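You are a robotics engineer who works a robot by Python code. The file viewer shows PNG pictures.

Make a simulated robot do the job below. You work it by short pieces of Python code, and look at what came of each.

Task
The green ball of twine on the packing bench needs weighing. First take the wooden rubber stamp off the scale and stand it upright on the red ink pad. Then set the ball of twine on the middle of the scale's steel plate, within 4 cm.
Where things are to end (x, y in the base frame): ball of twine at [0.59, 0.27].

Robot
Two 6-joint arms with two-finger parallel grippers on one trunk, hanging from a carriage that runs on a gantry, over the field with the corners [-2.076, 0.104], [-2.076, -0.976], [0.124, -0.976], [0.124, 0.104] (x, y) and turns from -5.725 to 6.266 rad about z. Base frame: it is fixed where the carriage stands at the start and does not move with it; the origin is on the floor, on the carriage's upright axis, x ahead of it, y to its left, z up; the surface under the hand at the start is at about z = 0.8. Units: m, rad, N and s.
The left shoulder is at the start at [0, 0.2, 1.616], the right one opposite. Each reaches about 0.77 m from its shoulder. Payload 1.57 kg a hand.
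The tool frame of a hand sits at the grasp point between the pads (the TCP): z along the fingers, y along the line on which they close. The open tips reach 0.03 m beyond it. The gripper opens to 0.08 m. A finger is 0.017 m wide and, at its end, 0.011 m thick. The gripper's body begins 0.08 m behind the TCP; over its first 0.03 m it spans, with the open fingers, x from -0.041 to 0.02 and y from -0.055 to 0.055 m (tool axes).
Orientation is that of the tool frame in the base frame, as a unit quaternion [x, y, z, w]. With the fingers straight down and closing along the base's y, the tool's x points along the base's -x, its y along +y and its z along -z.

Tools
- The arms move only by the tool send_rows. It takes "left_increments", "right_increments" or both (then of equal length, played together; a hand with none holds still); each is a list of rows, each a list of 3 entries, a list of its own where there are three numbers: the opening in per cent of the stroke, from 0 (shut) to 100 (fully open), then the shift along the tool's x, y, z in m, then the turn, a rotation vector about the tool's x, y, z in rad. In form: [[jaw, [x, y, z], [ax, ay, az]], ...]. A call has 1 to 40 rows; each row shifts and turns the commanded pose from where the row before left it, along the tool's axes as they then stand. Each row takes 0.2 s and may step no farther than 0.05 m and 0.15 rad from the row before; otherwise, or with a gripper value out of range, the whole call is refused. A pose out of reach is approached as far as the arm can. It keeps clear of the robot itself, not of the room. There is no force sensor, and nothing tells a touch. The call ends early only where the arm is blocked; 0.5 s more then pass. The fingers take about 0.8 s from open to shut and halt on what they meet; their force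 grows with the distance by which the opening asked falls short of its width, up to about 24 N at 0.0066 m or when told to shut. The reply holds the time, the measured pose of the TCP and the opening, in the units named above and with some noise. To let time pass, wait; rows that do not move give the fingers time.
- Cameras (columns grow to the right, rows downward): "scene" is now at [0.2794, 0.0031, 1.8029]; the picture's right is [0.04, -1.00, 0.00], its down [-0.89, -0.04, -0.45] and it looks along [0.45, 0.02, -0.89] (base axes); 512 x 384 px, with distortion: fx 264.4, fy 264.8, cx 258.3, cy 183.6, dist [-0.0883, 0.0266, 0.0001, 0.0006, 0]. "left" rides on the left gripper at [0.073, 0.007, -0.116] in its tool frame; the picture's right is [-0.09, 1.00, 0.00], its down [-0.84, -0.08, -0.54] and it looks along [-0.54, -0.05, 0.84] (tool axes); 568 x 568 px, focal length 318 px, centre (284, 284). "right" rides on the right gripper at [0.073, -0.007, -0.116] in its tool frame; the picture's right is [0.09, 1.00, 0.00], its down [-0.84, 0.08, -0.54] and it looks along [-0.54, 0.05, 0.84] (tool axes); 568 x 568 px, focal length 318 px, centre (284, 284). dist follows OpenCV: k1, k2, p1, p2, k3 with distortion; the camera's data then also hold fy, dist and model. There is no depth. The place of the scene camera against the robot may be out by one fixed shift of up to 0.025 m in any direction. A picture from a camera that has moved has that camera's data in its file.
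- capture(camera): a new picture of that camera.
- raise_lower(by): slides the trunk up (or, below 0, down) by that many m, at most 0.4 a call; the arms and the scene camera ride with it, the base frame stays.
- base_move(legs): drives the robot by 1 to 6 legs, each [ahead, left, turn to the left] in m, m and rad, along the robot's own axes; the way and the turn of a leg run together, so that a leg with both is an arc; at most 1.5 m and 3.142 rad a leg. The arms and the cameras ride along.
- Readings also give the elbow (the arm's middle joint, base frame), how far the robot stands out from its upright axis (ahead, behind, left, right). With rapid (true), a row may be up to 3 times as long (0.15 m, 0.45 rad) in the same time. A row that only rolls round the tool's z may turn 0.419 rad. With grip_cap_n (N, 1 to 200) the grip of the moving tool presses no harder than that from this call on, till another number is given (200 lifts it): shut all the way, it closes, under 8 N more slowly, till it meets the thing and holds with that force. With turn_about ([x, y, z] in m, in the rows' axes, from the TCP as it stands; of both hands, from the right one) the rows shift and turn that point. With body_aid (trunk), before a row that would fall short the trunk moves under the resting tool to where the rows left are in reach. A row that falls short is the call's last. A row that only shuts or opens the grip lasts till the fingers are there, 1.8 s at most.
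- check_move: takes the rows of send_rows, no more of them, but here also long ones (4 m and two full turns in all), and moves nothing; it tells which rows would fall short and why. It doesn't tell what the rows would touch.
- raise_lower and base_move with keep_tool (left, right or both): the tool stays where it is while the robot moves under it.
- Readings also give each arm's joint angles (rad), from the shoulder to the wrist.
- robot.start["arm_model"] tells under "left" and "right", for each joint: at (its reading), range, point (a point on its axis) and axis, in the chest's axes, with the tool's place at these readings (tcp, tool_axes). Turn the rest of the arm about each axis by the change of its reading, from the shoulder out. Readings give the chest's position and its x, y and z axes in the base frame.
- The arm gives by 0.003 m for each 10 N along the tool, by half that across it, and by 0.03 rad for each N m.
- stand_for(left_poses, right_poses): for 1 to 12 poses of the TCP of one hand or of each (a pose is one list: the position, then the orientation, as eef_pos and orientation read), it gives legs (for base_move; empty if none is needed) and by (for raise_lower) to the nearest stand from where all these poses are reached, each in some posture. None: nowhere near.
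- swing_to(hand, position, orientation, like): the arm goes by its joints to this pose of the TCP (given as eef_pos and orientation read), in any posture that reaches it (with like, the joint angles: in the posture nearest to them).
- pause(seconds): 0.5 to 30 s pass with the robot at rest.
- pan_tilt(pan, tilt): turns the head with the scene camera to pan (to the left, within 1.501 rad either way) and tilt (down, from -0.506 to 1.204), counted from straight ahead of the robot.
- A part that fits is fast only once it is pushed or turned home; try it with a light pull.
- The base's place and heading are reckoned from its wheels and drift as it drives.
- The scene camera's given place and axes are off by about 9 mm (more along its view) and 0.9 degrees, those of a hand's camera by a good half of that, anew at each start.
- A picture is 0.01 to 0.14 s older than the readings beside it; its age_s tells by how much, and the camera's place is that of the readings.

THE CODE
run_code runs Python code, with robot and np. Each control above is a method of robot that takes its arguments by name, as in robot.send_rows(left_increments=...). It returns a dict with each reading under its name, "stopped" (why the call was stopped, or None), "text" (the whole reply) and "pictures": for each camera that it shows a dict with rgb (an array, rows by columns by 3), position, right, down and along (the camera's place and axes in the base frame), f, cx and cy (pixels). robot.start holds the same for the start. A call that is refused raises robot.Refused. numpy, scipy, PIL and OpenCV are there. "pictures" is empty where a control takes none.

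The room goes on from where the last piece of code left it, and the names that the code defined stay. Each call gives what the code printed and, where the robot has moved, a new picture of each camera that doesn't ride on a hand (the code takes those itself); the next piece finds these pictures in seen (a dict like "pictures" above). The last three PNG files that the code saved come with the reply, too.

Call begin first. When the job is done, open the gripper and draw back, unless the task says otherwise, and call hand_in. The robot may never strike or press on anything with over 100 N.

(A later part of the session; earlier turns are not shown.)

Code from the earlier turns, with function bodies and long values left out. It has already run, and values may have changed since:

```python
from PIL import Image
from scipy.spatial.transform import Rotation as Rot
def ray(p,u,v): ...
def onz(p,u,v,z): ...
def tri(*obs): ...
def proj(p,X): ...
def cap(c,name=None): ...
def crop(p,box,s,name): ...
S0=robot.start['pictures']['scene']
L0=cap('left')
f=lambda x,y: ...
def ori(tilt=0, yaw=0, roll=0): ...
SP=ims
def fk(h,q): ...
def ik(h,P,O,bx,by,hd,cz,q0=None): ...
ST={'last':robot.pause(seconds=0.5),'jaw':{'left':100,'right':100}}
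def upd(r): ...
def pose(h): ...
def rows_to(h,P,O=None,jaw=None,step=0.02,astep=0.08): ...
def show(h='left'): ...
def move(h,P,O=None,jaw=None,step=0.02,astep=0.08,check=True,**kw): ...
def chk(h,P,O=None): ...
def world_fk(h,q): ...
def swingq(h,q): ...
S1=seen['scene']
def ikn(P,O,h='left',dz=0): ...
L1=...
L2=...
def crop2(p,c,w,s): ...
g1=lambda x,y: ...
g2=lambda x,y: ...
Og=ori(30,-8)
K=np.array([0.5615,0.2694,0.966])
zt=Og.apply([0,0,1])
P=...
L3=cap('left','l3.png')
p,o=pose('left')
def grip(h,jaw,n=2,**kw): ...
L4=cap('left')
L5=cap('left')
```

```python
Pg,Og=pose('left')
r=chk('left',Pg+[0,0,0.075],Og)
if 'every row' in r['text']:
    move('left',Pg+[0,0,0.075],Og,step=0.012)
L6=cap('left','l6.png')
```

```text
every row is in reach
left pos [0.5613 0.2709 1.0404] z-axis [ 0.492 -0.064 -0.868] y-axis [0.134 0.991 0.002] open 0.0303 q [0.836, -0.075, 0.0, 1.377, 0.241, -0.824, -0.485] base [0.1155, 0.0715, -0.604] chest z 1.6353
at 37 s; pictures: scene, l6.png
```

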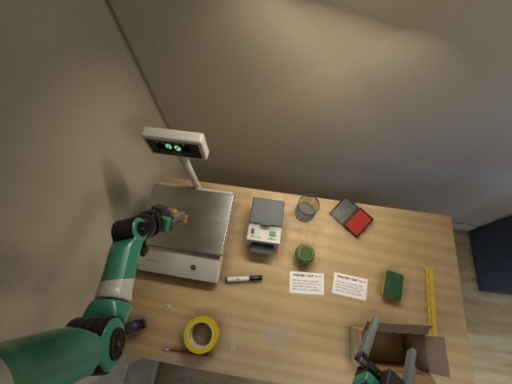

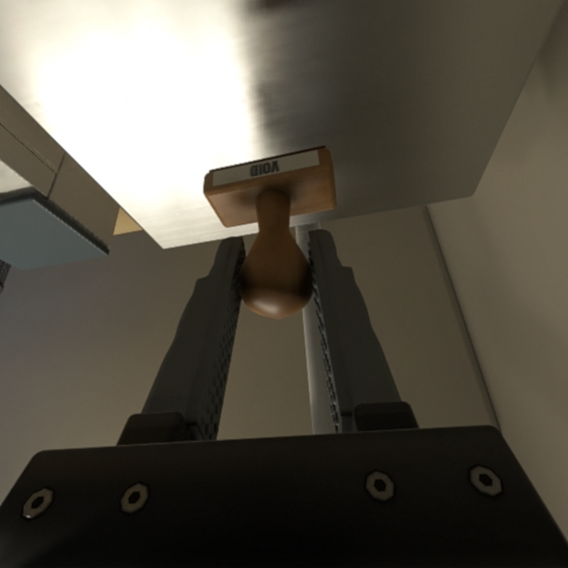

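```python
print('printer',tri((L6,109,251),(L1,106,251),(L2,58,228)))
print('cabinet',onz(SP[1],328,220,0),onz(SP[1],290,199,0),'shelf',onz(SP[1],372,182,0),onz(SP[1],411,198,0))
print('cup top',tri((S0,*f(795,368)),(S1,276.5,195)))
for by in [-0.6,-0.68]:
  for cz in [1.635,1.55,1.5,1.46]:
    for z in [0.875,0.93,1.0]:
        print(by,cz,z,ik('left',[0.69,-0.384,z],ori(30,43),0.118,by,-62,cz))
```

```text
printer (array([0.7105, 0.0338, 0.8879]), [0.0015, 0.0019, 0.0025])
cabinet [ 0.63135308 -1.50769449  0.        ] [ 1.02013448 -1.50364224  0.        ] shelf [ 0.50375958 -2.19025034  0.        ] [ 0.12543954 -2.22120823  0.        ]
cup top (array([ 0.7004, -0.1692,  0.9009]), [0.0027, 0.0027])
-0.6 1.635 0.875 (array([ 1.29,  0.39,  0.  ,  0.25, -0.78, -0.24,  1.24]), 0.1025)
-0.6 1.635 0.93 (array([ 1.27,  0.44,  0.  ,  0.25, -0.78, -0.3 ,  1.26]), 0.056)
-0.6 1.635 1.0 (array([ 1.23,  0.51,  0.  ,  0.25, -0.75, -0.43,  1.25]), 0.0001)
-0.6 1.55 0.875 (array([ 1.25,  0.47,  0.  ,  0.25, -0.78, -0.34,  1.26]), 0.0314)
-0.6 1.55 0.93 (array([ 1.23,  0.34,  0.  ,  0.68, -0.5 , -0.64,  0.95]), 0.0)
-0.6 1.55 1.0 (array([ 1.23,  0.17,  0.  ,  1.24, -0.35, -0.96,  0.73]), 0.0086)
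-0.6 1.5 0.875 (array([ 1.23,  0.37,  0.  ,  0.6 , -0.53, -0.6 ,  0.99]), 0.0)
-0.6 1.5 0.93 (array([ 1.23,  0.21,  0.  ,  1.13, -0.36, -0.93,  0.76]), 0.0)
-0.6 1.5 1.0 (array([ 1.25,  0.08,  0.  ,  1.47, -0.32, -0.96,  0.66]), 0.036)
-0.6 1.46 0.875 (array([ 1.23,  0.23,  0.  ,  1.03, -0.39, -0.86,  0.8 ]), 0.0)
-0.6 1.46 0.93 (array([ 1.24,  0.13,  0.  ,  1.33, -0.33, -0.96,  0.7 ]), 0.0201)
-0.6 1.46 1.0 (array([ 1.27,  0.01,  0.  ,  1.63, -0.3 , -0.96,  0.61]), 0.0555)
-0.68 1.635 0.875 (array([ 1.5 ,  0.42,  0.  ,  0.25, -0.55, -0.19,  0.83]), 0.1148)
-0.68 1.635 0.93 (array([ 1.49,  0.47,  0.  ,  0.25, -0.55, -0.23,  0.84]), 0.0684)
-0.68 1.635 1.0 (array([ 1.47,  0.54,  0.  ,  0.25, -0.54, -0.33,  0.83]), 0.0121)
-0.68 1.55 0.875 (array([ 1.48,  0.5 ,  0.  ,  0.25, -0.55, -0.27,  0.84]), 0.0438)
-0.68 1.55 0.93 (array([ 1.46,  0.56,  0.  ,  0.25, -0.53, -0.36,  0.82]), 0.0007)
-0.68 1.55 1.0 (array([ 1.46,  0.26,  0.  ,  1.14, -0.23, -0.93,  0.46]), 0.0)
-0.68 1.5 0.875 (array([ 1.47,  0.55,  0.  ,  0.25, -0.53, -0.35,  0.83]), 0.0045)
-0.68 1.5 0.93 (array([ 1.46,  0.3 ,  0.  ,  1.01, -0.25, -0.82,  0.5 ]), 0.0)
-0.68 1.5 1.0 (array([ 1.47,  0.18,  0.  ,  1.37, -0.21, -0.96,  0.42]), 0.025)
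-0.68 1.46 0.875 (array([ 1.46,  0.33,  0.  ,  0.88, -0.27, -0.73,  0.53]), 0.0)
-0.68 1.46 0.93 (array([ 1.47,  0.23,  0.  ,  1.24, -0.22, -0.96,  0.44]), 0.0078)
-0.68 1.46 1.0 (array([ 1.48,  0.12,  0.  ,  1.53, -0.2 , -0.96,  0.39]), 0.0459)
at 37 s; pictures: none, as the robot has not moved
```

```python
def base_to(x,y,hd=None,**kw):
    bx,by,h0=ST['last']['robot x, y, heading'];legs=[]
    h=h0
    if hd is not None and abs(np.radians(hd)-h0)>0.01:
        h=np.radians(hd);legs.append([0,0,float(h-h0)])
    dx,dy=x-bx,y-by
    if np.hypot(dx,dy)>0.003: legs.append([float(dx*np.cos(h)+dy*np.sin(h)),float(-dx*np.sin(h)+dy*np.cos(h)),0])
    r=upd(robot.base_move(legs=legs,**kw));show();return r
base_to(0.116,-0.62,-62)
upd(robot.pan_tilt(pan=1.3,tilt=1.15))
L7=cap('left','l7.png')
def Oyaw(dy): return Rot.from_euler('z',dy,degrees=True)*Og
chk('left',[0.63,-0.44,1.04],Oyaw(50))
```

```text
left pos [ 0.6035 -0.652   1.0426] z-axis [ 0.408 -0.286 -0.867] y-axis [0.576 0.818 0.002] open 0.0001 q [0.838, -0.077, 0.0, 1.379, 0.244, -0.824, -0.489] base [0.113, -0.6224, -1.087] chest z 1.6364
every row is in reach
at 43 s; pictures: scene, l7.png
```

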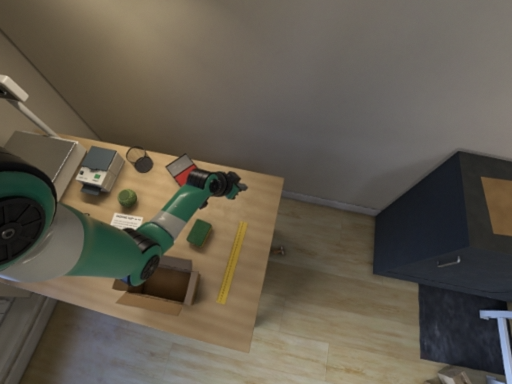

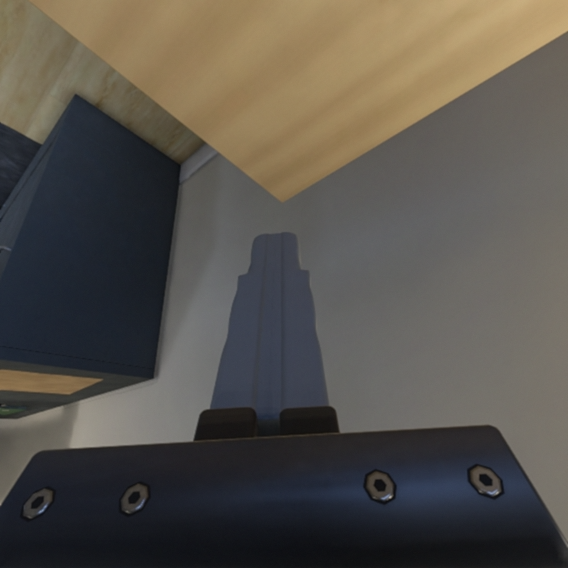

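```python
S2=seen['scene']
print(ST['last']['text'])
Image.fromarray(crop2(S2,(280,250),40,10)).save('d1.png')
Image.fromarray(S2['rgb']).crop((0,100,320,384)).resize((1280,1136),Image.LANCZOS).save('d2.png')
print(onz(S2,280,250,0.015),onz(S2,280,250,0.4))
print('corners',onz(S2,283,177,0.8),onz(S2,249,351,0.8))
```

```text
clock: 43.4
left_eef_pos: [0.6036, -0.6524, 1.0425]
left_orientation: [0.292, 0.921, -0.077, 0.246]
left_opening: 0.0001
left_joint angles: [0.838, -0.075, 0.0, 1.377, 0.244, -0.822, -0.49]
left_elbow: [0.302, -0.5353, 1.3292]
right_eef_pos: [0.1106, -1.0437, 1.2235]
right_orientation: [0.452, 0.752, -0.247, 0.411]
right_opening: 0.08
right_joint angles: [0.0, -0.3, 0.0, 2.049, 0.003, -0.749, -0.005]
right_elbow: [-0.0879, -0.6682, 1.3375]
trunk travel left (down, up): [-0.635, 0.001]
robot x, y, heading: [0.113, -0.6227, -1.087]
stands out: [0.399, 0.109, 0.447, 0.263]
chest position: [0.1145, -0.6254, 1.6364]
chest axes: [[0.4663, -0.8846, 0.0], [0.8846, 0.4663, 0.0], [0.0, 0.0, 1.0]]
head pan, tilt: [1.299, 1.15]
box (240, 210, 320, 290) scale 10
[ 0.62278127 -0.86196858  0.015     ] [ 0.54990707 -0.84576116  0.4       ]
corners [ 0.78040344 -0.78581009  0.8       ] [ 0.11616905 -0.78943179  0.8       ]
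at 43 s; pictures: d1.png, d2.png
```

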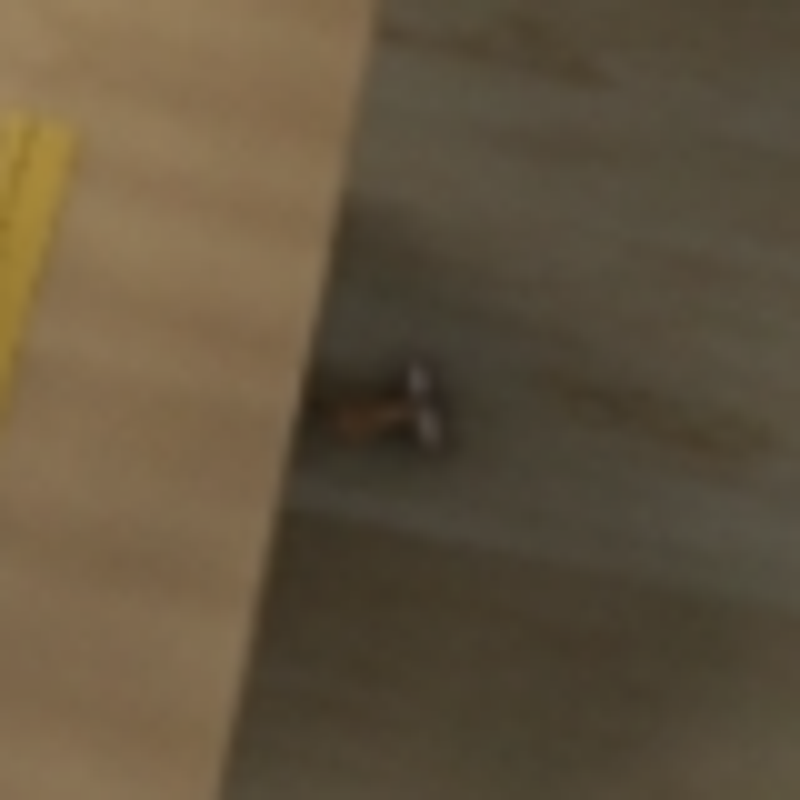

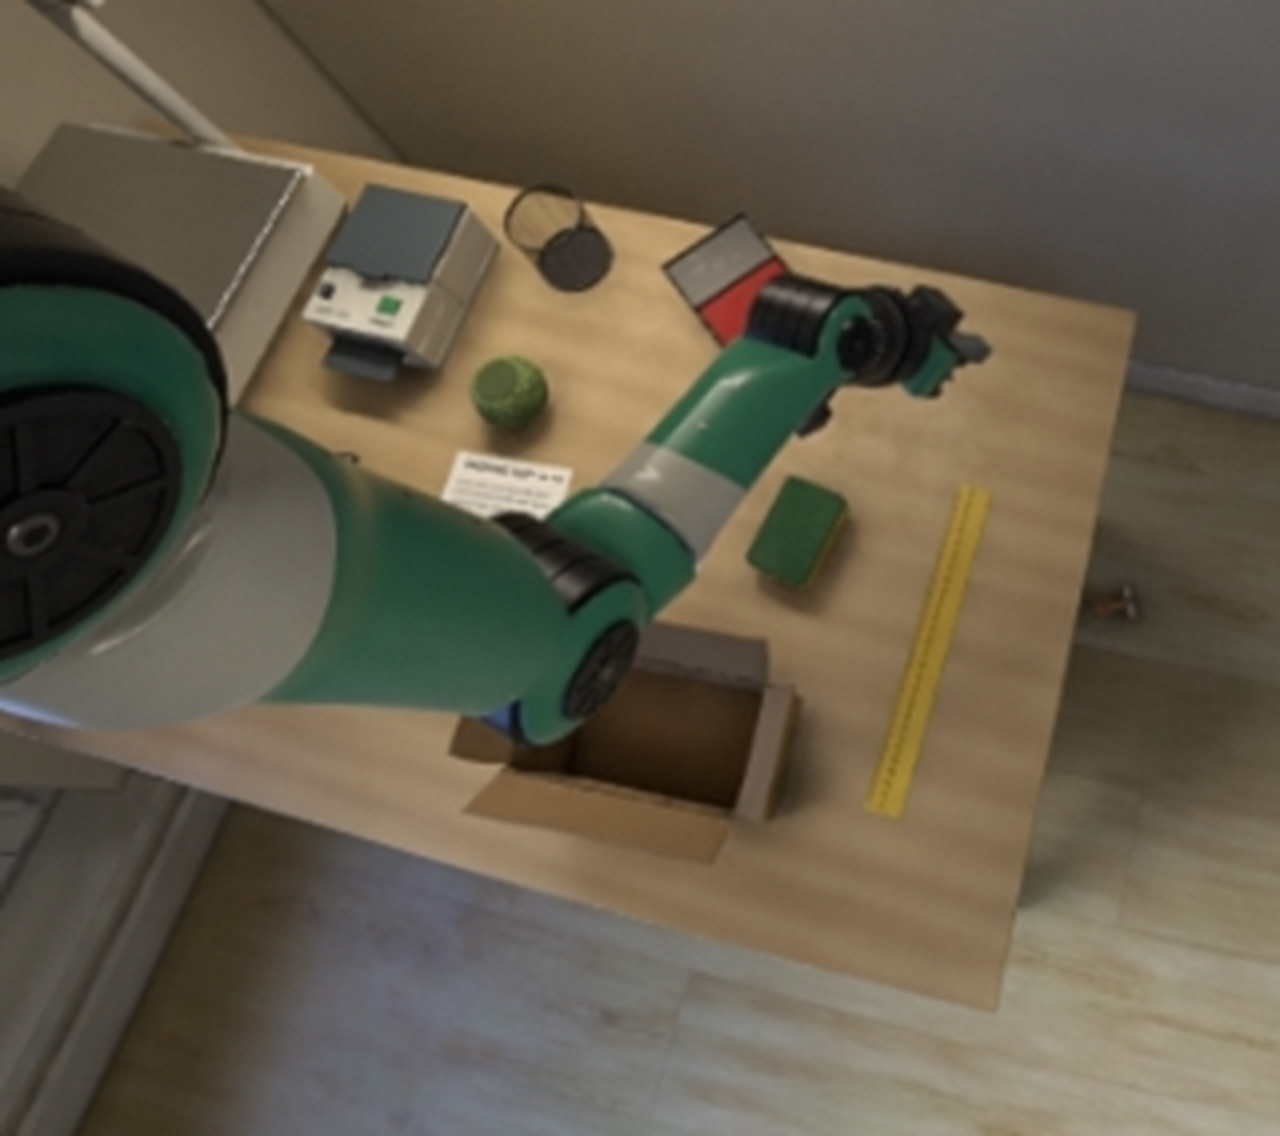

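```python
grip('left',100,4)
base_to(0.116,-0.96)
upd(robot.pan_tilt(pan=1.1,tilt=1.2))
S3=cap('scene')
c=proj(S3,[0.62,-0.86,0.015]);print(c)
Image.fromarray(crop2(S3,c,40,10)).save('d3.png')
for z in [0.02,0.1,0.2,0.25,0.3,0.35,0.4]:
    out=[]
    for t in [0,15,30]:
        r=robot.stand_for(left_poses=[[0.62,-0.87,z]+list(ori(t,15).as_quat())]);out.append(r['text'].replace('\n',' '))
    print(z,out)
```

```text
left pos [ 0.6036 -0.6524  1.0425] z-axis [ 0.408 -0.286 -0.867] y-axis [0.576 0.818 0.002] open 0.0796 q [0.838, -0.075, 0.0, 1.377, 0.244, -0.822, -0.49] base [0.113, -0.6227, -1.087] chest z 1.6364
left pos [ 0.608  -0.9873  1.0418] z-axis [ 0.408 -0.286 -0.867] y-axis [0.576 0.818 0.002] open 0.0796 q [0.838, -0.075, 0.0, 1.377, 0.244, -0.822, -0.489] base [0.1177, -0.9578, -1.081] chest z 1.6365
[218.58317375 232.46911516]
box (178, 192, 258, 272) scale 10
0.02 ['legs: None by: None', 'legs: None by: None', 'legs: None by: None']
0.1 ['legs: None by: None', 'legs: None by: None', 'legs: None by: None']
0.2 ['legs: None by: None', 'legs: None by: None', 'legs: None by: None']
0.25 ['legs: None by: None', 'legs: None by: None', 'legs: None by: None']
0.3 ['legs: None by: None', 'legs: None by: None', 'legs: None by: None']
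0.35 ['legs: None by: None', 'legs: None by: None', 'legs: None by: None']
0.4 ['legs: [[-0.0282, 0.0216, 0.0], [0.0, 0.0, -0.524]] by: -0.6', 'legs: [[-0.0282, 0.0216, 0.0], [0.0, 0.0, -0.262]] by: -0.6', 'legs: [] by: -0.6']
at 49 s; pictures: scene, d3.png
```

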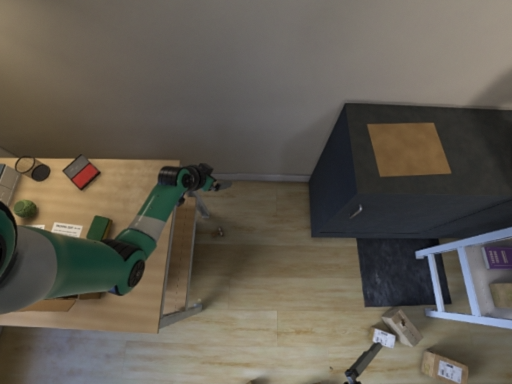

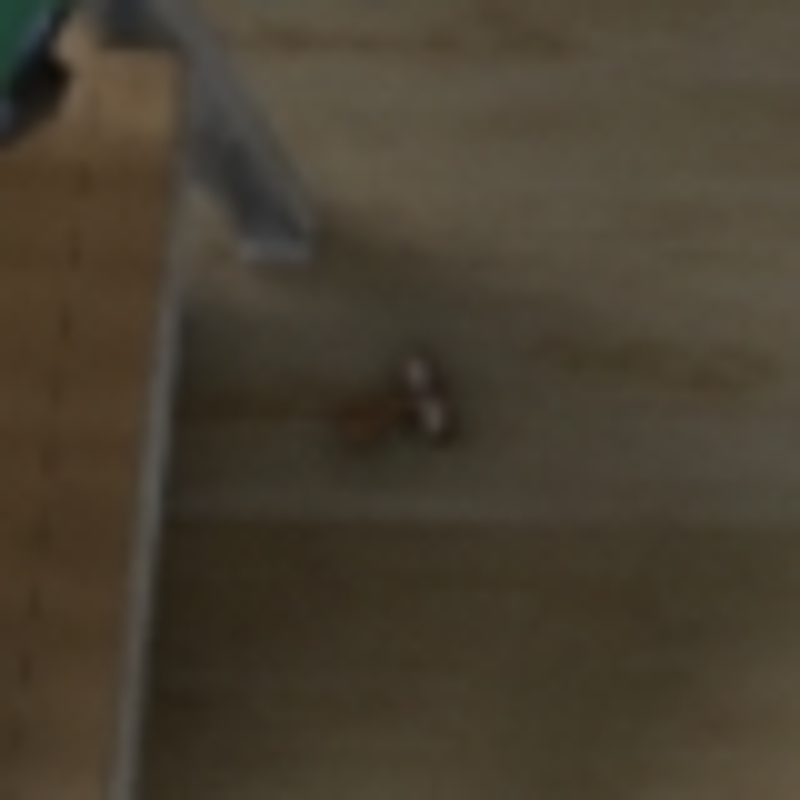

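```python
print('stamp',tri((S2,240+400/10-0.45,210+412/10-0.45),(S3,178+400/10-0.45,192+408/10-0.45)))
move('left',[0.56,-0.93,1.12],ori(45,-30))
base_to(0.116,-0.50,-62)
upd(robot.pan_tilt(pan=0.5,tilt=1.2))
S4=cap('scene')
base_to(0.0,-0.50,0)
upd(robot.pan_tilt(pan=0.0,tilt=1.2))
S5=cap('scene')
Image.fromarray(crop2(S4,proj(S4,[0.35,-0.53,0.85]),110,4)).save('e1.png')
Image.fromarray(crop2(S5,proj(S5,[0.35,-0.53,0.85]),110,4)).save('e2.png')
```

```text
stamp (array([ 0.6123, -0.8585,  0.0507]), [0.0017, 0.0017])
left pos [ 0.5595 -0.9302  1.1212] z-axis [ 0.61  -0.353 -0.71 ] y-axis [ 0.501  0.865 -0.   ] open 0.0796 q [1.225, -0.435, 0.0, 1.859, 0.613, -0.862, -0.937] base [0.1177, -0.9582, -1.081] chest z 1.6365
left pos [ 0.5612 -0.4714  1.1201] z-axis [ 0.608 -0.353 -0.711] y-axis [ 0.502  0.865 -0.001] open 0.0796 q [1.223, -0.435, 0.0, 1.859, 0.611, -0.862, -0.935] base [0.1173, -0.5012, -1.08] chest z 1.6354
left pos [ 0.1793 -0.0964  1.1208] z-axis [ 0.598  0.372 -0.71 ] y-axis [-0.529  0.848 -0.002] open 0.0796 q [1.223, -0.435, 0.0, 1.859, 0.611, -0.86, -0.935] base [0.0024, -0.5051, -0.001] chest z 1.6362
box (89, 186, 309, 406) scale 4
box (155, 151, 375, 371) scale 4
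at 61 s; pictures: scene, e1.png, e2.png
```

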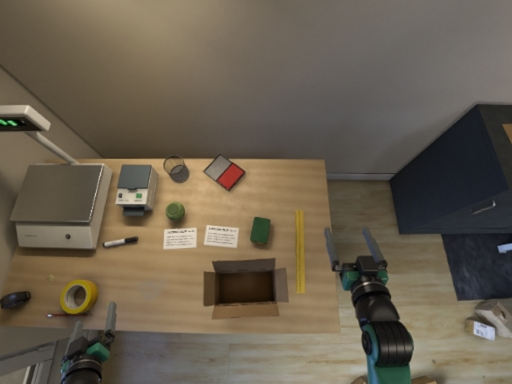

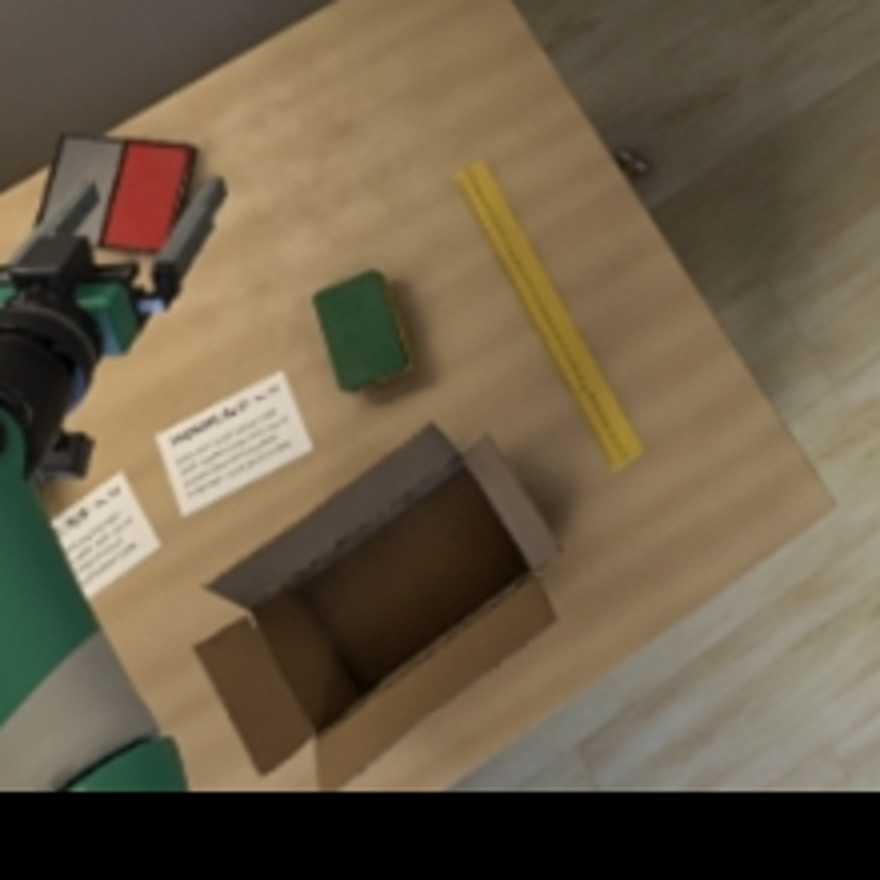

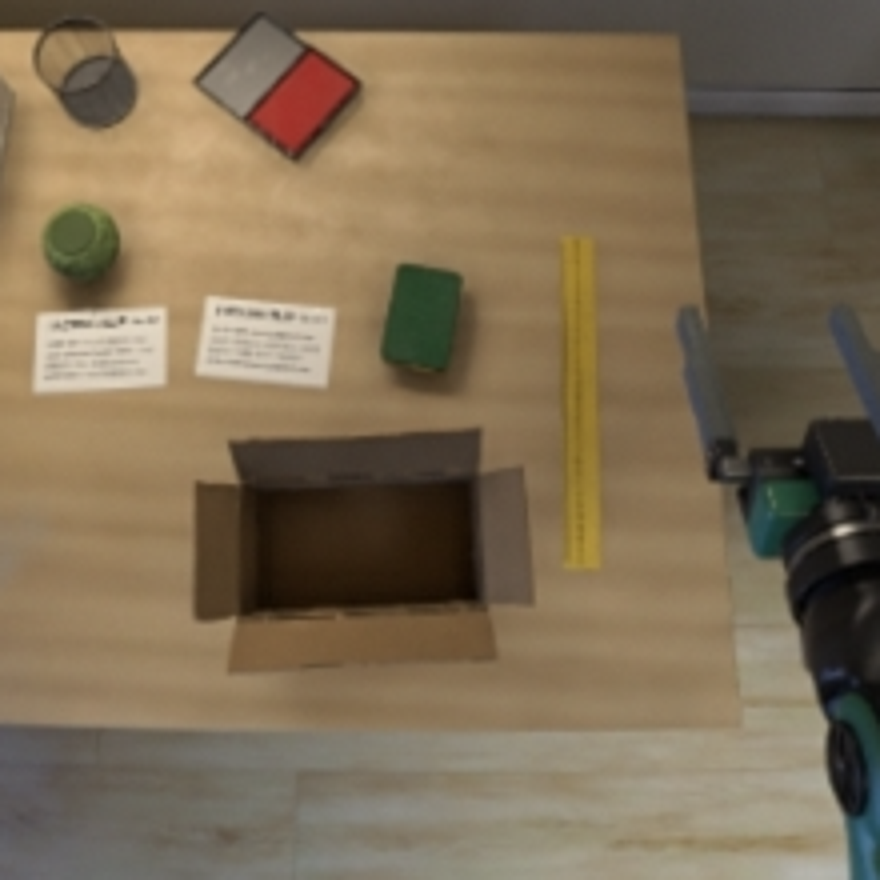

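```python
h5=lambda x,y:(S5,155+x/4-0.375,151+y/4-0.375)
h4=lambda x,y:(S4,89+x/4-0.375,186+y/4-0.375)
h2=lambda x,y:(S2,x/4-0.375,100+y/4-0.375)
h0=lambda x,y:(S0,*f(x,y))
print('ruler',[onz(*h5(*p),0.803).round(3) for p in [(562,237),(594,236),(566,570),(601,569)]])
print('ruler',[onz(*h4(*p),0.803).round(3) for p in [(457,172),(485,158),(614,471),(644,454)]])
print('far flap L',tri(h5(229,441),h4(205,586),h0(1080,781)))
print('far flap R',tri(h5(482,428),h4(433,421),h0(1330,767),h2(767,640)))
print('right flap far',tri(h5(524,466),h4(488,433),h0(1381,810),h2(795,688)))
print('right flap near',tri(h5(534,604),h4(562,548),h0(1421,955),h2(765,822)))
print('near flap R',tri(h5(496,659),h4(556,620),h0(1396,1016),h2(713,862)))
print('near flap L',tri(h5(229,672),h2(467,809)))
print('left flap near',tri(h5(195,619),h4(262,777),h2(449,753)))
print('left flap far',tri(h5(195,482),h4(194,648),h0(1064,825)))
print('rim far R',tri(h5(479,474),h4(463,459),h0(1310,815),h2(765,686)))
print('rim near R',tri(h5(486,604),h4(535,573),h0(1338,955),h2(735,812)))
print('rim far L',tri(h5(242,485),h4(250,612),h0(1070,823)))
print('rim near L',tri(h5(239,616),h4(316,735),h2(510,766)))
print('table corner',tri(h5(679,35),h2(1136,312),h0(1335,367)),tri(h5(742,725),h2(997,1008),h4(836,505)))
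```

```text
ruler [array([ 0.552, -0.649,  0.803]), array([ 0.553, -0.681,  0.803]), array([ 0.243, -0.639,  0.803]), array([ 0.243, -0.67 ,  0.803])]
ruler [array([ 0.562, -0.653,  0.803]), array([ 0.559, -0.683,  0.803]), array([ 0.251, -0.637,  0.803]), array([ 0.248, -0.667,  0.803])]
far flap L (array([ 0.3427, -0.3573,  0.9713]), [0.002, 0.0054, 0.0041])
far flap R (array([ 0.353 , -0.5548,  0.9708]), [0.0014, 0.0047, 0.0024, 0.0012])
right flap far (array([ 0.3232, -0.5865,  0.9718]), [0.0007, 0.0048, 0.0029, 0.0017])
right flap near (array([ 0.2252, -0.5914,  0.9695]), [0.0019, 0.0051, 0.0014, 0.0021])
near flap R (array([ 0.1878, -0.5622,  0.9696]), [0.0023, 0.0041, 0.0021, 0.001])
near flap L (array([ 0.177 , -0.367 ,  0.9693]), [0.001, 0.001])
left flap near (array([ 0.2146, -0.342 ,  0.9813]), [0.0017, 0.0033, 0.0017])
left flap far (array([ 0.3108, -0.3361,  0.9818]), [0.0008, 0.0041, 0.0033])
rim far R (array([ 0.3203, -0.5539,  0.9344]), [0.0013, 0.0042, 0.0023, 0.0009])
rim near R (array([ 0.2221, -0.5576,  0.9267]), [0.0013, 0.0024, 0.0017, 0.0002])
rim far L (array([ 0.3127, -0.3623,  0.9317]), [0.0031, 0.0046, 0.0022])
rim near L (array([ 0.2136, -0.3657,  0.9268]), [0.0018, 0.0044, 0.0029])
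table corner (array([ 0.7808, -0.7894,  0.7911]), [0.0009, 0.0015, 0.0021]) (array([ 0.1148, -0.7873,  0.7984]), [0.0027, 0.0023, 0.0043])
at 61 s; pictures: none, as the robot has not moved
```

```python
base_to(0.0,-0.50,-100)
ims=[]
for pan,tilt in [(0,1.2),(-1.4,1.2),(0,0.5),(-1.4,0.5)]:
    upd(robot.pan_tilt(pan=pan,tilt=tilt)); ims.append(cap('scene'))
FL=ims
Image.fromarray(np.vstack([np.hstack([i['rgb'] for i in ims[:2]]),np.hstack([i['rgb'] for i in ims[2:]])])).save('floor.png')
for i in ims: print(i['position'],[onz(i,u,v,0).round(2) for u,v in [(256,383),(256,192),(20,370),(490,370)]])
```

```text
left pos [ 0.3664 -0.7425  1.1196] z-axis [ 0.265 -0.651 -0.712] y-axis [ 0.926  0.378 -0.001] open 0.0796 q [1.223, -0.435, 0.0, 1.859, 0.611, -0.862, -0.935] base [-0.0, -0.4973, -1.742] chest z 1.6369
[-0.0478 -0.7642  1.816 ] [array([ 0.06, -0.22,  0.  ]), array([-0.14, -1.4 , -0.  ]), array([ 1.48, -0.51,  0.  ]), array([-1.36, -0.01,  0.  ])]
[-0.1055 -0.6955  1.816 ] [array([ 0.45, -0.71,  0.  ]), array([-0.75, -0.71,  0.  ]), array([ 0.41, -2.16,  0.  ]), array([0.41, 0.72, 0.  ])]
[-0.0569 -0.8179  1.8869] [array([-0.18, -1.62,  0.  ]), array([-0.57, -4.  ,  0.  ]), array([ 1.38, -1.93,  0.  ]), array([-1.74, -1.39, -0.  ])]
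[-0.16   -0.6957  1.8869] [array([-0.97, -0.71,  0.  ]), array([-3.38, -0.73,  0.  ]), array([-1.01, -2.3 ,  0.  ]), array([-1.02,  0.86,  0.  ])]
at 72 s; pictures: scene, floor.png
```

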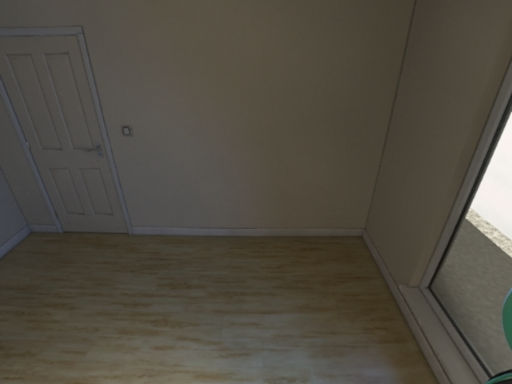

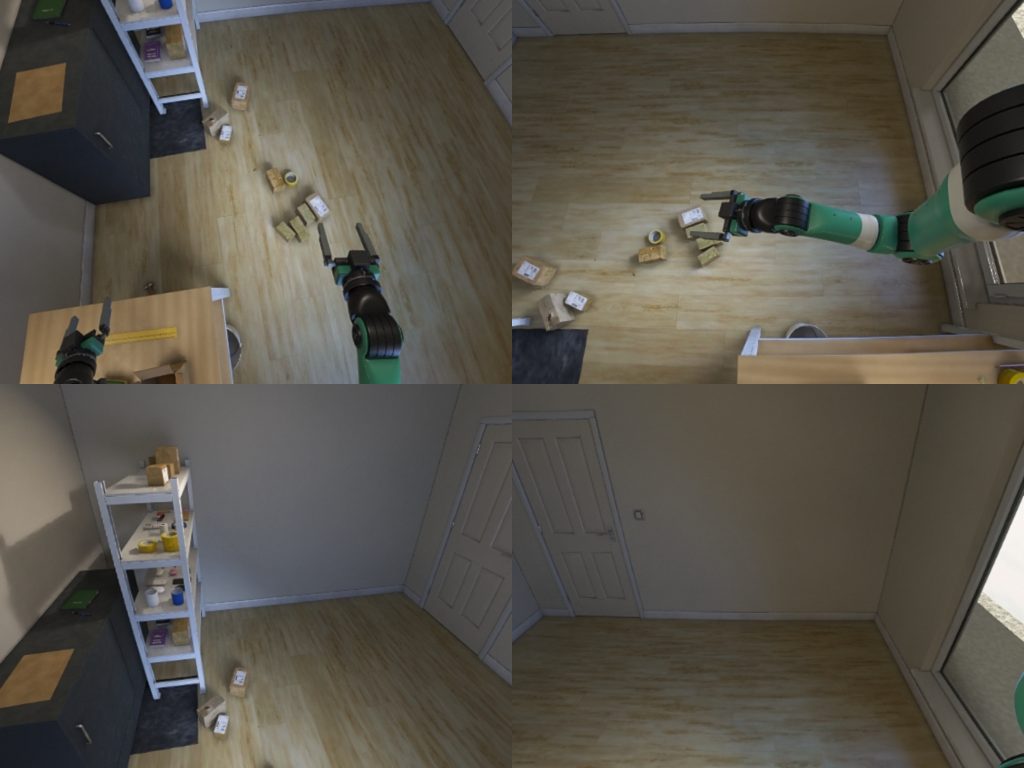

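```python
print([onz(FL[0],u,v,0.02).round(2) for u,v in [(283,237),(303,240),(328,212),(272,188),(296,180),(220,140),(228,294)]])
base_to(0.07,-0.93,90)
upd(robot.pan_tilt(pan=-0.5,tilt=1.2))
Ob=ori(35,92.3,-90);zt=Ob.apply([0,0,1])
tip=np.array([0.274,-0.589,0.971])
P=tip-0.12*zt
print(ikn(P,Ob,'right'),ikn(tip+0.015*zt,Ob,'right',-0.05))
chk('right',P,Ob)
```

```text
[array([-0.27, -1.04,  0.02]), array([-0.4 , -1.  ,  0.02]), array([-0.62, -1.16,  0.02]), array([-0.26, -1.4 ,  0.02]), array([-0.45, -1.43,  0.02]), array([ 0.06, -1.87,  0.02]), array([ 0.15, -0.75,  0.02])]
Traceback (most recent call last):
  File "code23", line 3, in <module>
    base_to(0.07,-0.93,90)
    ~~~~~~~^^^^^^^^^^^^^^^
  File "code17", line 9, in base_to
    r=upd(robot.base_move(legs=legs,**kw));show();return r
          ~~~~~~~~~~~~~~~^^^^^^^^^^^^^^^^
Refused: 3.3127963267948966 is not a number from -3.14159 to 3.14159
at 72 s; pictures: none, as the robot has not moved
```

```python
base_to(0.07,-0.93,0)
base_to(0.07,-0.93,90)
upd(robot.pan_tilt(pan=-0.5,tilt=1.2))
Ob=ori(35,92.3,-90);zt=Ob.apply([0,0,1])
tip=np.array([0.274,-0.589,0.971])
P=tip-0.12*zt
print(ikn(P,Ob,'right'),ikn(tip+0.015*zt,Ob,'right',-0.05))
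chk('right',P,Ob)
```

```text
left pos [ 0.2461 -0.5171  1.1201] z-axis [ 0.595  0.378 -0.71 ] y-axis [-0.537  0.843 -0.001] open 0.0796 q [1.223, -0.436, 0.0, 1.859, 0.611, -0.86, -0.935] base [0.0749, -0.9255, 0.008] chest z 1.636
left pos [-0.3389 -0.7517  1.1198] z-axis [-0.375  0.595 -0.711] y-axis [-0.846 -0.533 -0.   ] open 0.0796 q [1.223, -0.435, 0.0, 1.859, 0.611, -0.862, -0.935] base [0.0643, -0.9283, 1.57] chest z 1.6365
(array([ 0.11, -0.37,  0.  ,  1.7 ,  0.13, -0.73, -1.79]), 0.0) (array([ 0.06, -0.02,  0.  ,  1.1 ,  0.12, -0.48, -1.76]), 0.0)
every row is in reach
at 85 s; pictures: scene
```

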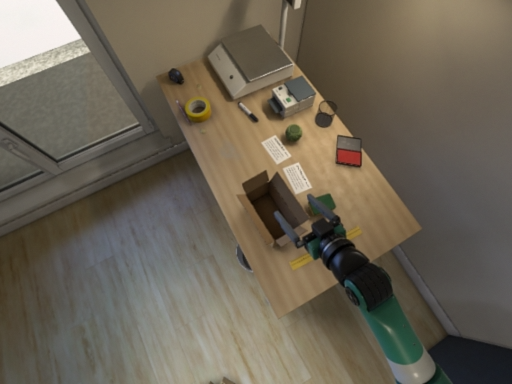

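```python
def smove(h,P,O=None,**kw):
    r=robot.check_move(**{h+'_increments':rows_to(h,P,O)})
    if 'every row' not in r['text']:
        print(r['text'][:500]);raise RuntimeError('not in reach')
    return move(h,P,O,**kw)
smove('right',[0.274,-0.66,1.09],Ob)
R1=cap('right','r1.png')
smove('right',[0.274,-0.63,1.03],Ob)
R2=cap('right','r2.png')
smove('right',[0.20,-0.63,1.04],Ob)
R3=cap('right','r3.png')
```

```text
right pos [ 0.2745 -0.6607  1.0896] z-axis [-0.024  0.572 -0.82 ] y-axis [ 0.03  -0.819 -0.572] open 0.08 q [0.103, -0.407, 0.0, 1.817, 0.112, -0.806, -1.761] base [0.0647, -0.928, 1.57] chest z 1.6365
right pos [ 0.2755 -0.6306  1.0298] z-axis [-0.025  0.572 -0.82 ] y-axis [ 0.032 -0.819 -0.572] open 0.08 q [0.082, -0.232, 0.0, 1.421, 0.124, -0.585, -1.772] base [0.0647, -0.928, 1.57] chest z 1.6365
right pos [ 0.198  -0.6293  1.04  ] z-axis [-0.018  0.574 -0.819] y-axis [ 0.032 -0.818 -0.574] open 0.08 q [-0.36, -0.211, 0.0, 1.449, -0.302, -0.674, -1.063] base [0.0647, -0.928, 1.57] chest z 1.6365
at 95 s; pictures: scene, r1.png, r2.png, r3.png
```

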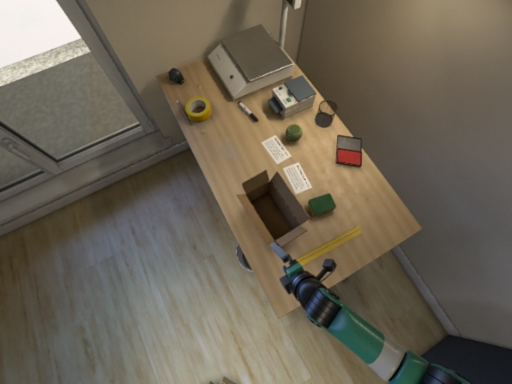

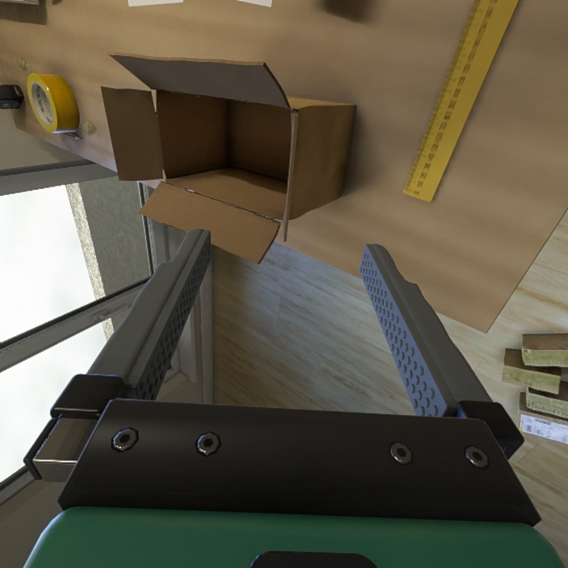

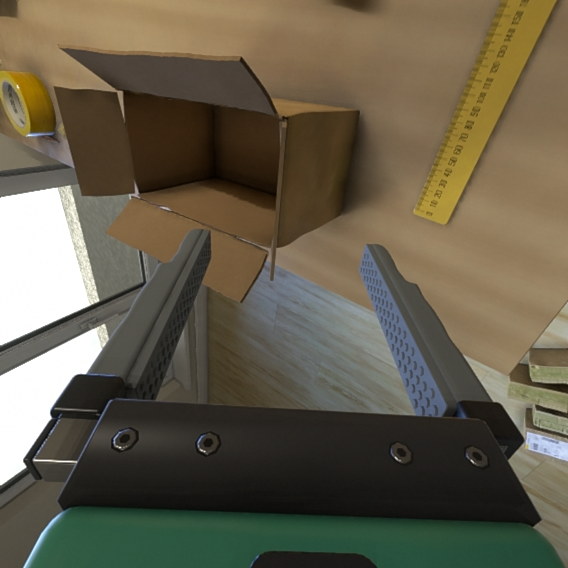

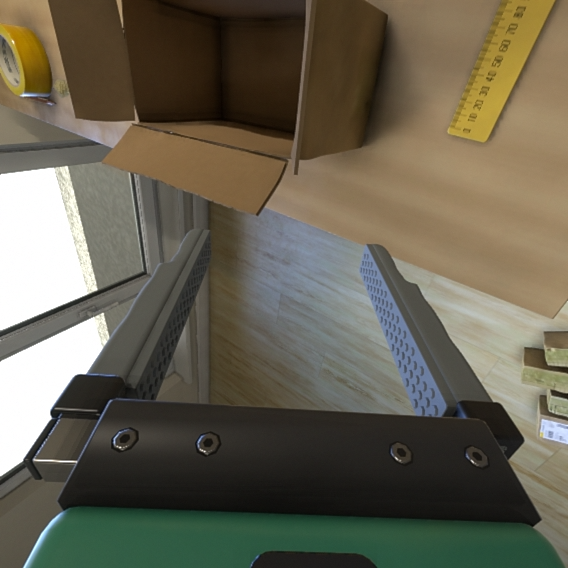

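```python
pts={
'near flap tip -x':[(R1,285,241),(R2,272,280),(R3,296,174)],
'near flap tip +x':[(R1,296,113),(R2,284,123)],
'side(-x) flap near':[(R1,258,263),(R2,242,302),(R3,257,214)],
'side(-x) flap far':[(R1,141,213),(R2,106,232),(R3,103,163)],
'side(+x) near':[(R1,265,62),(R2,242,57)],
'side(+x) far':[(R1,108,55),(R2,58,47)],
'far flap -x':[(R1,119,181),(R2,81,196),(R3,76,121)],
'far flap +x':[(R1,100,87),(R2,54,87)],
'rim far -x':[(R1,163,180),(R2,136,194),(R3,135,121)],
'rim near -x':[(R1,281,221),(R2,269,249),(R3,288,160)],
'rim near +x':[(R1,291,109),(R2,279,116)],
'bottom near +x':[(R1,356,106),(R2,359,111),(R3,388,15)],
'bottom near -x':[(R1,341,196),(R2,341,213),(R3,362,147)],
'ruler end a':[(R1,403,193),(R2,413,214),(R3,447,133)],
'ruler end b':[(R1,432,201),(R2,446,223),(R3,485,142)],
'table corner':[(R1,487,332),(R3,556,317)],
}
BP={}
for k,v in pts.items():
    BP[k],e=tri(*v);print(k,BP[k],e)
```

```text
near flap tip -x [ 0.2198 -0.5821  0.9628] [0.0007, 0.0004, 0.0003]
near flap tip +x [ 0.324  -0.5749  0.9598] [0.0002, 0.0002]
side(-x) flap near [ 0.1833 -0.5537  0.9622] [0.0007, 0.0007, 0.0005]
side(-x) flap far [ 0.1734 -0.3561  0.9632] [0.0025, 0.0016, 0.0019]
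side(+x) near [ 0.3524 -0.5467  0.9661] [0.0003, 0.0003]
side(+x) far [ 0.3407 -0.3514  0.9697] [0.0006, 0.0006]
far flap -x [ 0.2058 -0.322   0.9653] [0.0016, 0.001, 0.0011]
far flap +x [ 0.3092 -0.3205  0.9663] [0.0002, 0.0002]
rim far -x [ 0.2097 -0.3561  0.9227] [0.0006, 0.0008, 0.001]
rim near -x [ 0.2147 -0.546   0.9181] [0.0006, 0.0003, 0.0003]
rim near +x [ 0.3229 -0.5505  0.9306] [0.0, 0.0]
bottom near +x [ 0.3243 -0.5479  0.7901] [0.0004, 0.0003, 0.0004]
bottom near -x [ 0.2128 -0.5477  0.7738] [0.0004, 0.0003, 0.0002]
ruler end a [ 0.2439 -0.6312  0.7894] [0.001, 0.0008, 0.0002]
ruler end b [ 0.2417 -0.6633  0.7775] [0.001, 0.001, 0.0002]
table corner [ 0.1122 -0.7836  0.7865] [0.001, 0.001]
at 95 s; pictures: none, as the robot has not moved
```

```python
tip=np.array([0.272,-0.580,0.965])
upd(robot.raise_lower(by=-0.04));show('right')
smove('right',tip-0.06*zt,Ob)
smove('right',tip+0.005*zt,Ob,step=0.012)
R4=cap('right','r4.png')
p,o=pose('right')
for x in [-0.05,0,0.05]:
    print(x,[proj(R4,p+o.apply([x,0,z])).round(0) for z in [-0.005,0.045]])
```

```text
right pos [ 0.199  -0.6312  1.0015] z-axis [-0.02   0.574 -0.819] y-axis [ 0.031 -0.818 -0.574] open 0.08 q [-0.36, -0.213, 0.0, 1.449, -0.302, -0.672, -1.065] base [0.0647, -0.928, 1.57] chest z 1.5972
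right pos [ 0.2733 -0.6119  1.0134] z-axis [-0.02   0.574 -0.819] y-axis [ 0.031 -0.818 -0.574] open 0.08 q [0.063, -0.211, 0.0, 1.504, 0.089, -0.684, -1.721] base [0.0647, -0.928, 1.57] chest z 1.5973
right pos [ 0.272  -0.5782  0.9598] z-axis [-0.025  0.575 -0.818] y-axis [ 0.04  -0.817 -0.576] open 0.08 q [0.054, 0.009, 0.0, 1.018, 0.134, -0.421, -1.775] base [0.0647, -0.928, 1.57] chest z 1.5973
-0.05 [array([273., 369.]), array([275., 309.])]
0 [array([282., 286.]), array([282., 236.])]
0.05 [array([295., 160.]), array([292., 137.])]
at 100 s; pictures: scene, r4.png
```

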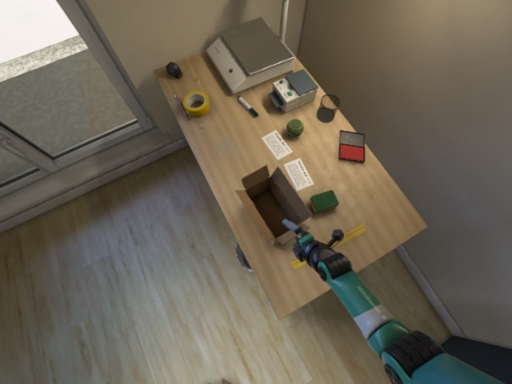

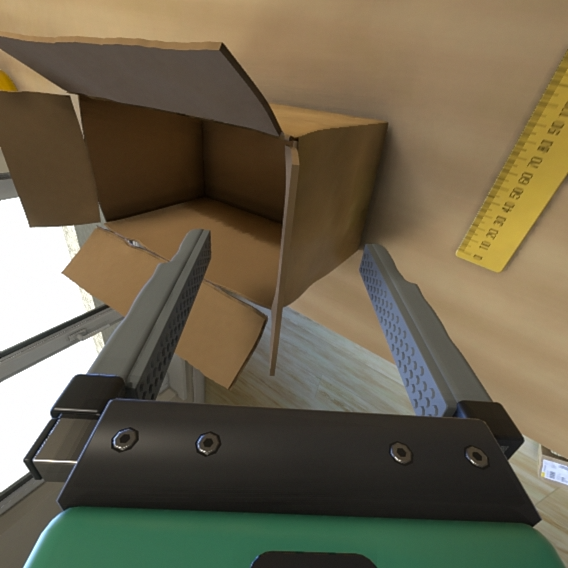

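```python
BOXGRASP=pose('right');BOXBASE=(ST['last']['robot x, y, heading'],ST['last']['chest position'])
grip('right',25,4)
grip('right',0,5,grip_cap_n=200)
R5=cap('right')
p,o=pose('right')
smove('right',p+[0,0,0.01],o,step=0.004)
R6=cap('right')
Image.fromarray(np.hstack([R5['rgb'],R6['rgb']])).save('r6.png')
```

```text
right pos [ 0.272  -0.5781  0.9598] z-axis [-0.025  0.575 -0.818] y-axis [ 0.04  -0.817 -0.576] open 0.0196 q [0.054, 0.009, 0.0, 1.018, 0.133, -0.421, -1.773] base [0.0647, -0.928, 1.57] chest z 1.5973
right pos [ 0.2725 -0.5783  0.9608] z-axis [-0.026  0.575 -0.818] y-axis [ 0.042 -0.816 -0.576] open 0.0023 q [0.054, 0.007, 0.0, 1.021, 0.133, -0.419, -1.773] base [0.0647, -0.928, 1.57] chest z 1.5973
right pos [ 0.2711 -0.5788  0.9701] z-axis [-0.025  0.572 -0.82 ] y-axis [ 0.04  -0.819 -0.572] open 0.0023 q [0.051, -0.017, 0.0, 1.101, 0.113, -0.478, -1.749] base [0.0647, -0.928, 1.57] chest z 1.5973
at 104 s; pictures: scene, r6.png
```

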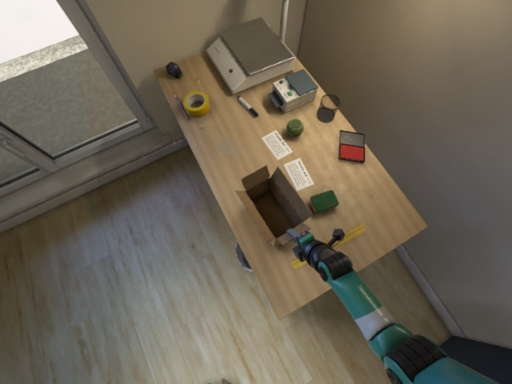

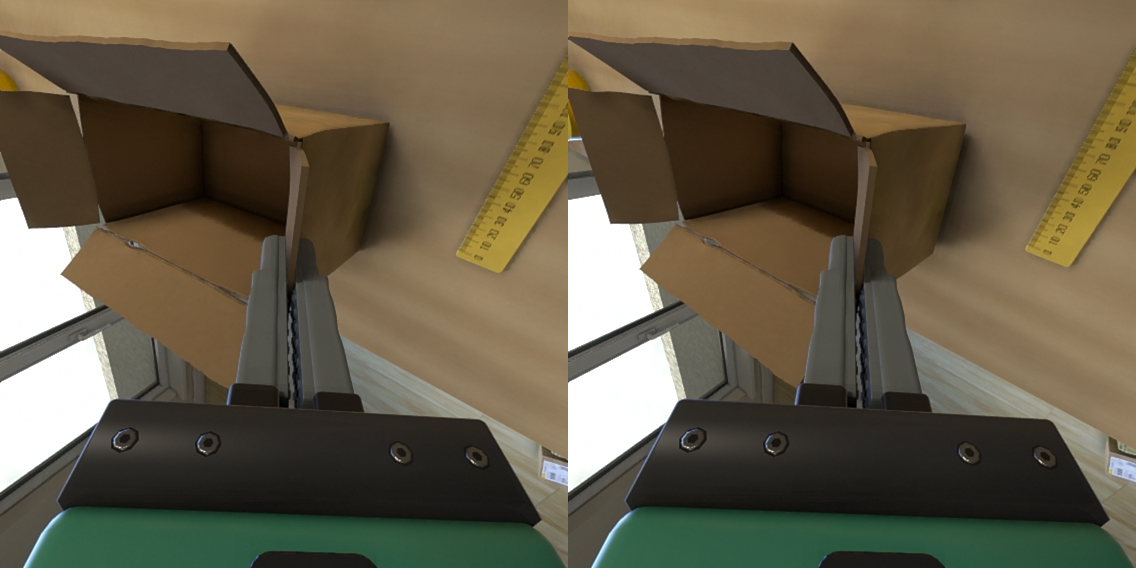

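```python
p,o=pose('right');ims=[];RB=[]
for dz in [0.04,0.08]:
    smove('right',p+[0,0,dz],o,step=0.008)
    RB.append(cap('right'))
Image.fromarray(np.hstack([i['rgb'] for i in RB])).save('r7.png')
```

```text
right pos [ 0.2727 -0.5776  1.0114] z-axis [-0.023  0.572 -0.82 ] y-axis [ 0.041 -0.819 -0.572] open 0.0023 q [0.052, -0.098, 0.0, 1.384, 0.086, -0.677, -1.719] base [0.0647, -0.928, 1.57] chest z 1.5973
right pos [ 0.2704 -0.5806  1.0488] z-axis [-0.025  0.572 -0.82 ] y-axis [ 0.04  -0.819 -0.572] open 0.0023 q [0.045, -0.145, 0.0, 1.606, 0.065, -0.852, -1.688] base [0.0647, -0.928, 1.57] chest z 1.5973
at 108 s; pictures: scene, r7.png
```

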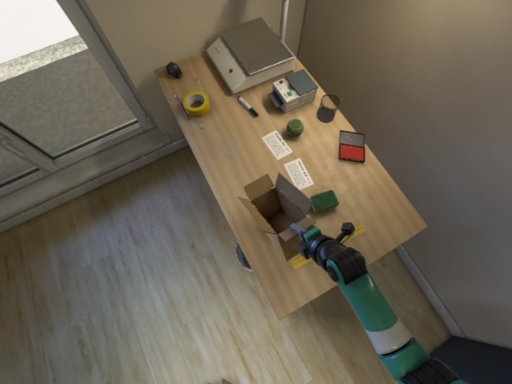

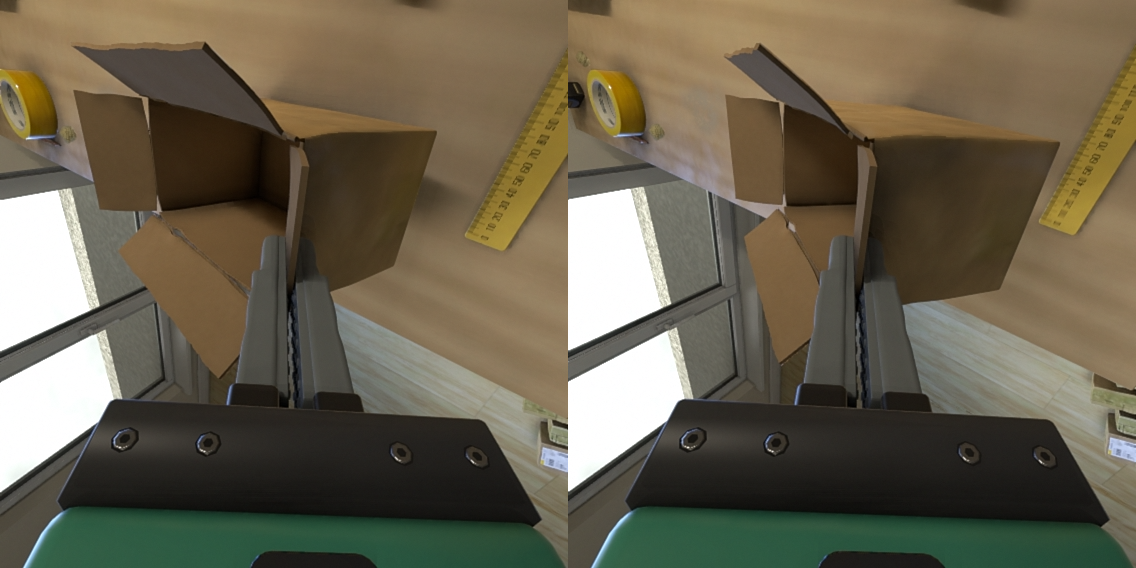

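```python
p,o=pose('right')
smove('right',p+[0,0.02,0.012],o,step=0.008)
upd(robot.raise_lower(by=0.038));show('right')
upd(robot.pause(seconds=2))
R8=cap('right','r8.png');S8=cap('scene')
Image.fromarray(crop2(S8,(290,215),70,6)).save('s8.png')
```

```text
right pos [ 0.2704 -0.5605  1.0615] z-axis [-0.023  0.572 -0.82 ] y-axis [ 0.041 -0.819 -0.572] open 0.0023 q [0.042, -0.091, 0.0, 1.602, 0.059, -0.904, -1.679] base [0.0647, -0.928, 1.57] chest z 1.5973
right pos [ 0.2713 -0.5594  1.0988] z-axis [-0.025  0.572 -0.82 ] y-axis [ 0.04  -0.819 -0.572] open 0.0023 q [0.042, -0.091, 0.0, 1.611, 0.059, -0.913, -1.679] base [0.0647, -0.928, 1.57] chest z 1.6327
box (220, 145, 360, 285) scale 6
at 113 s; pictures: scene, r8.png, s8.png
```

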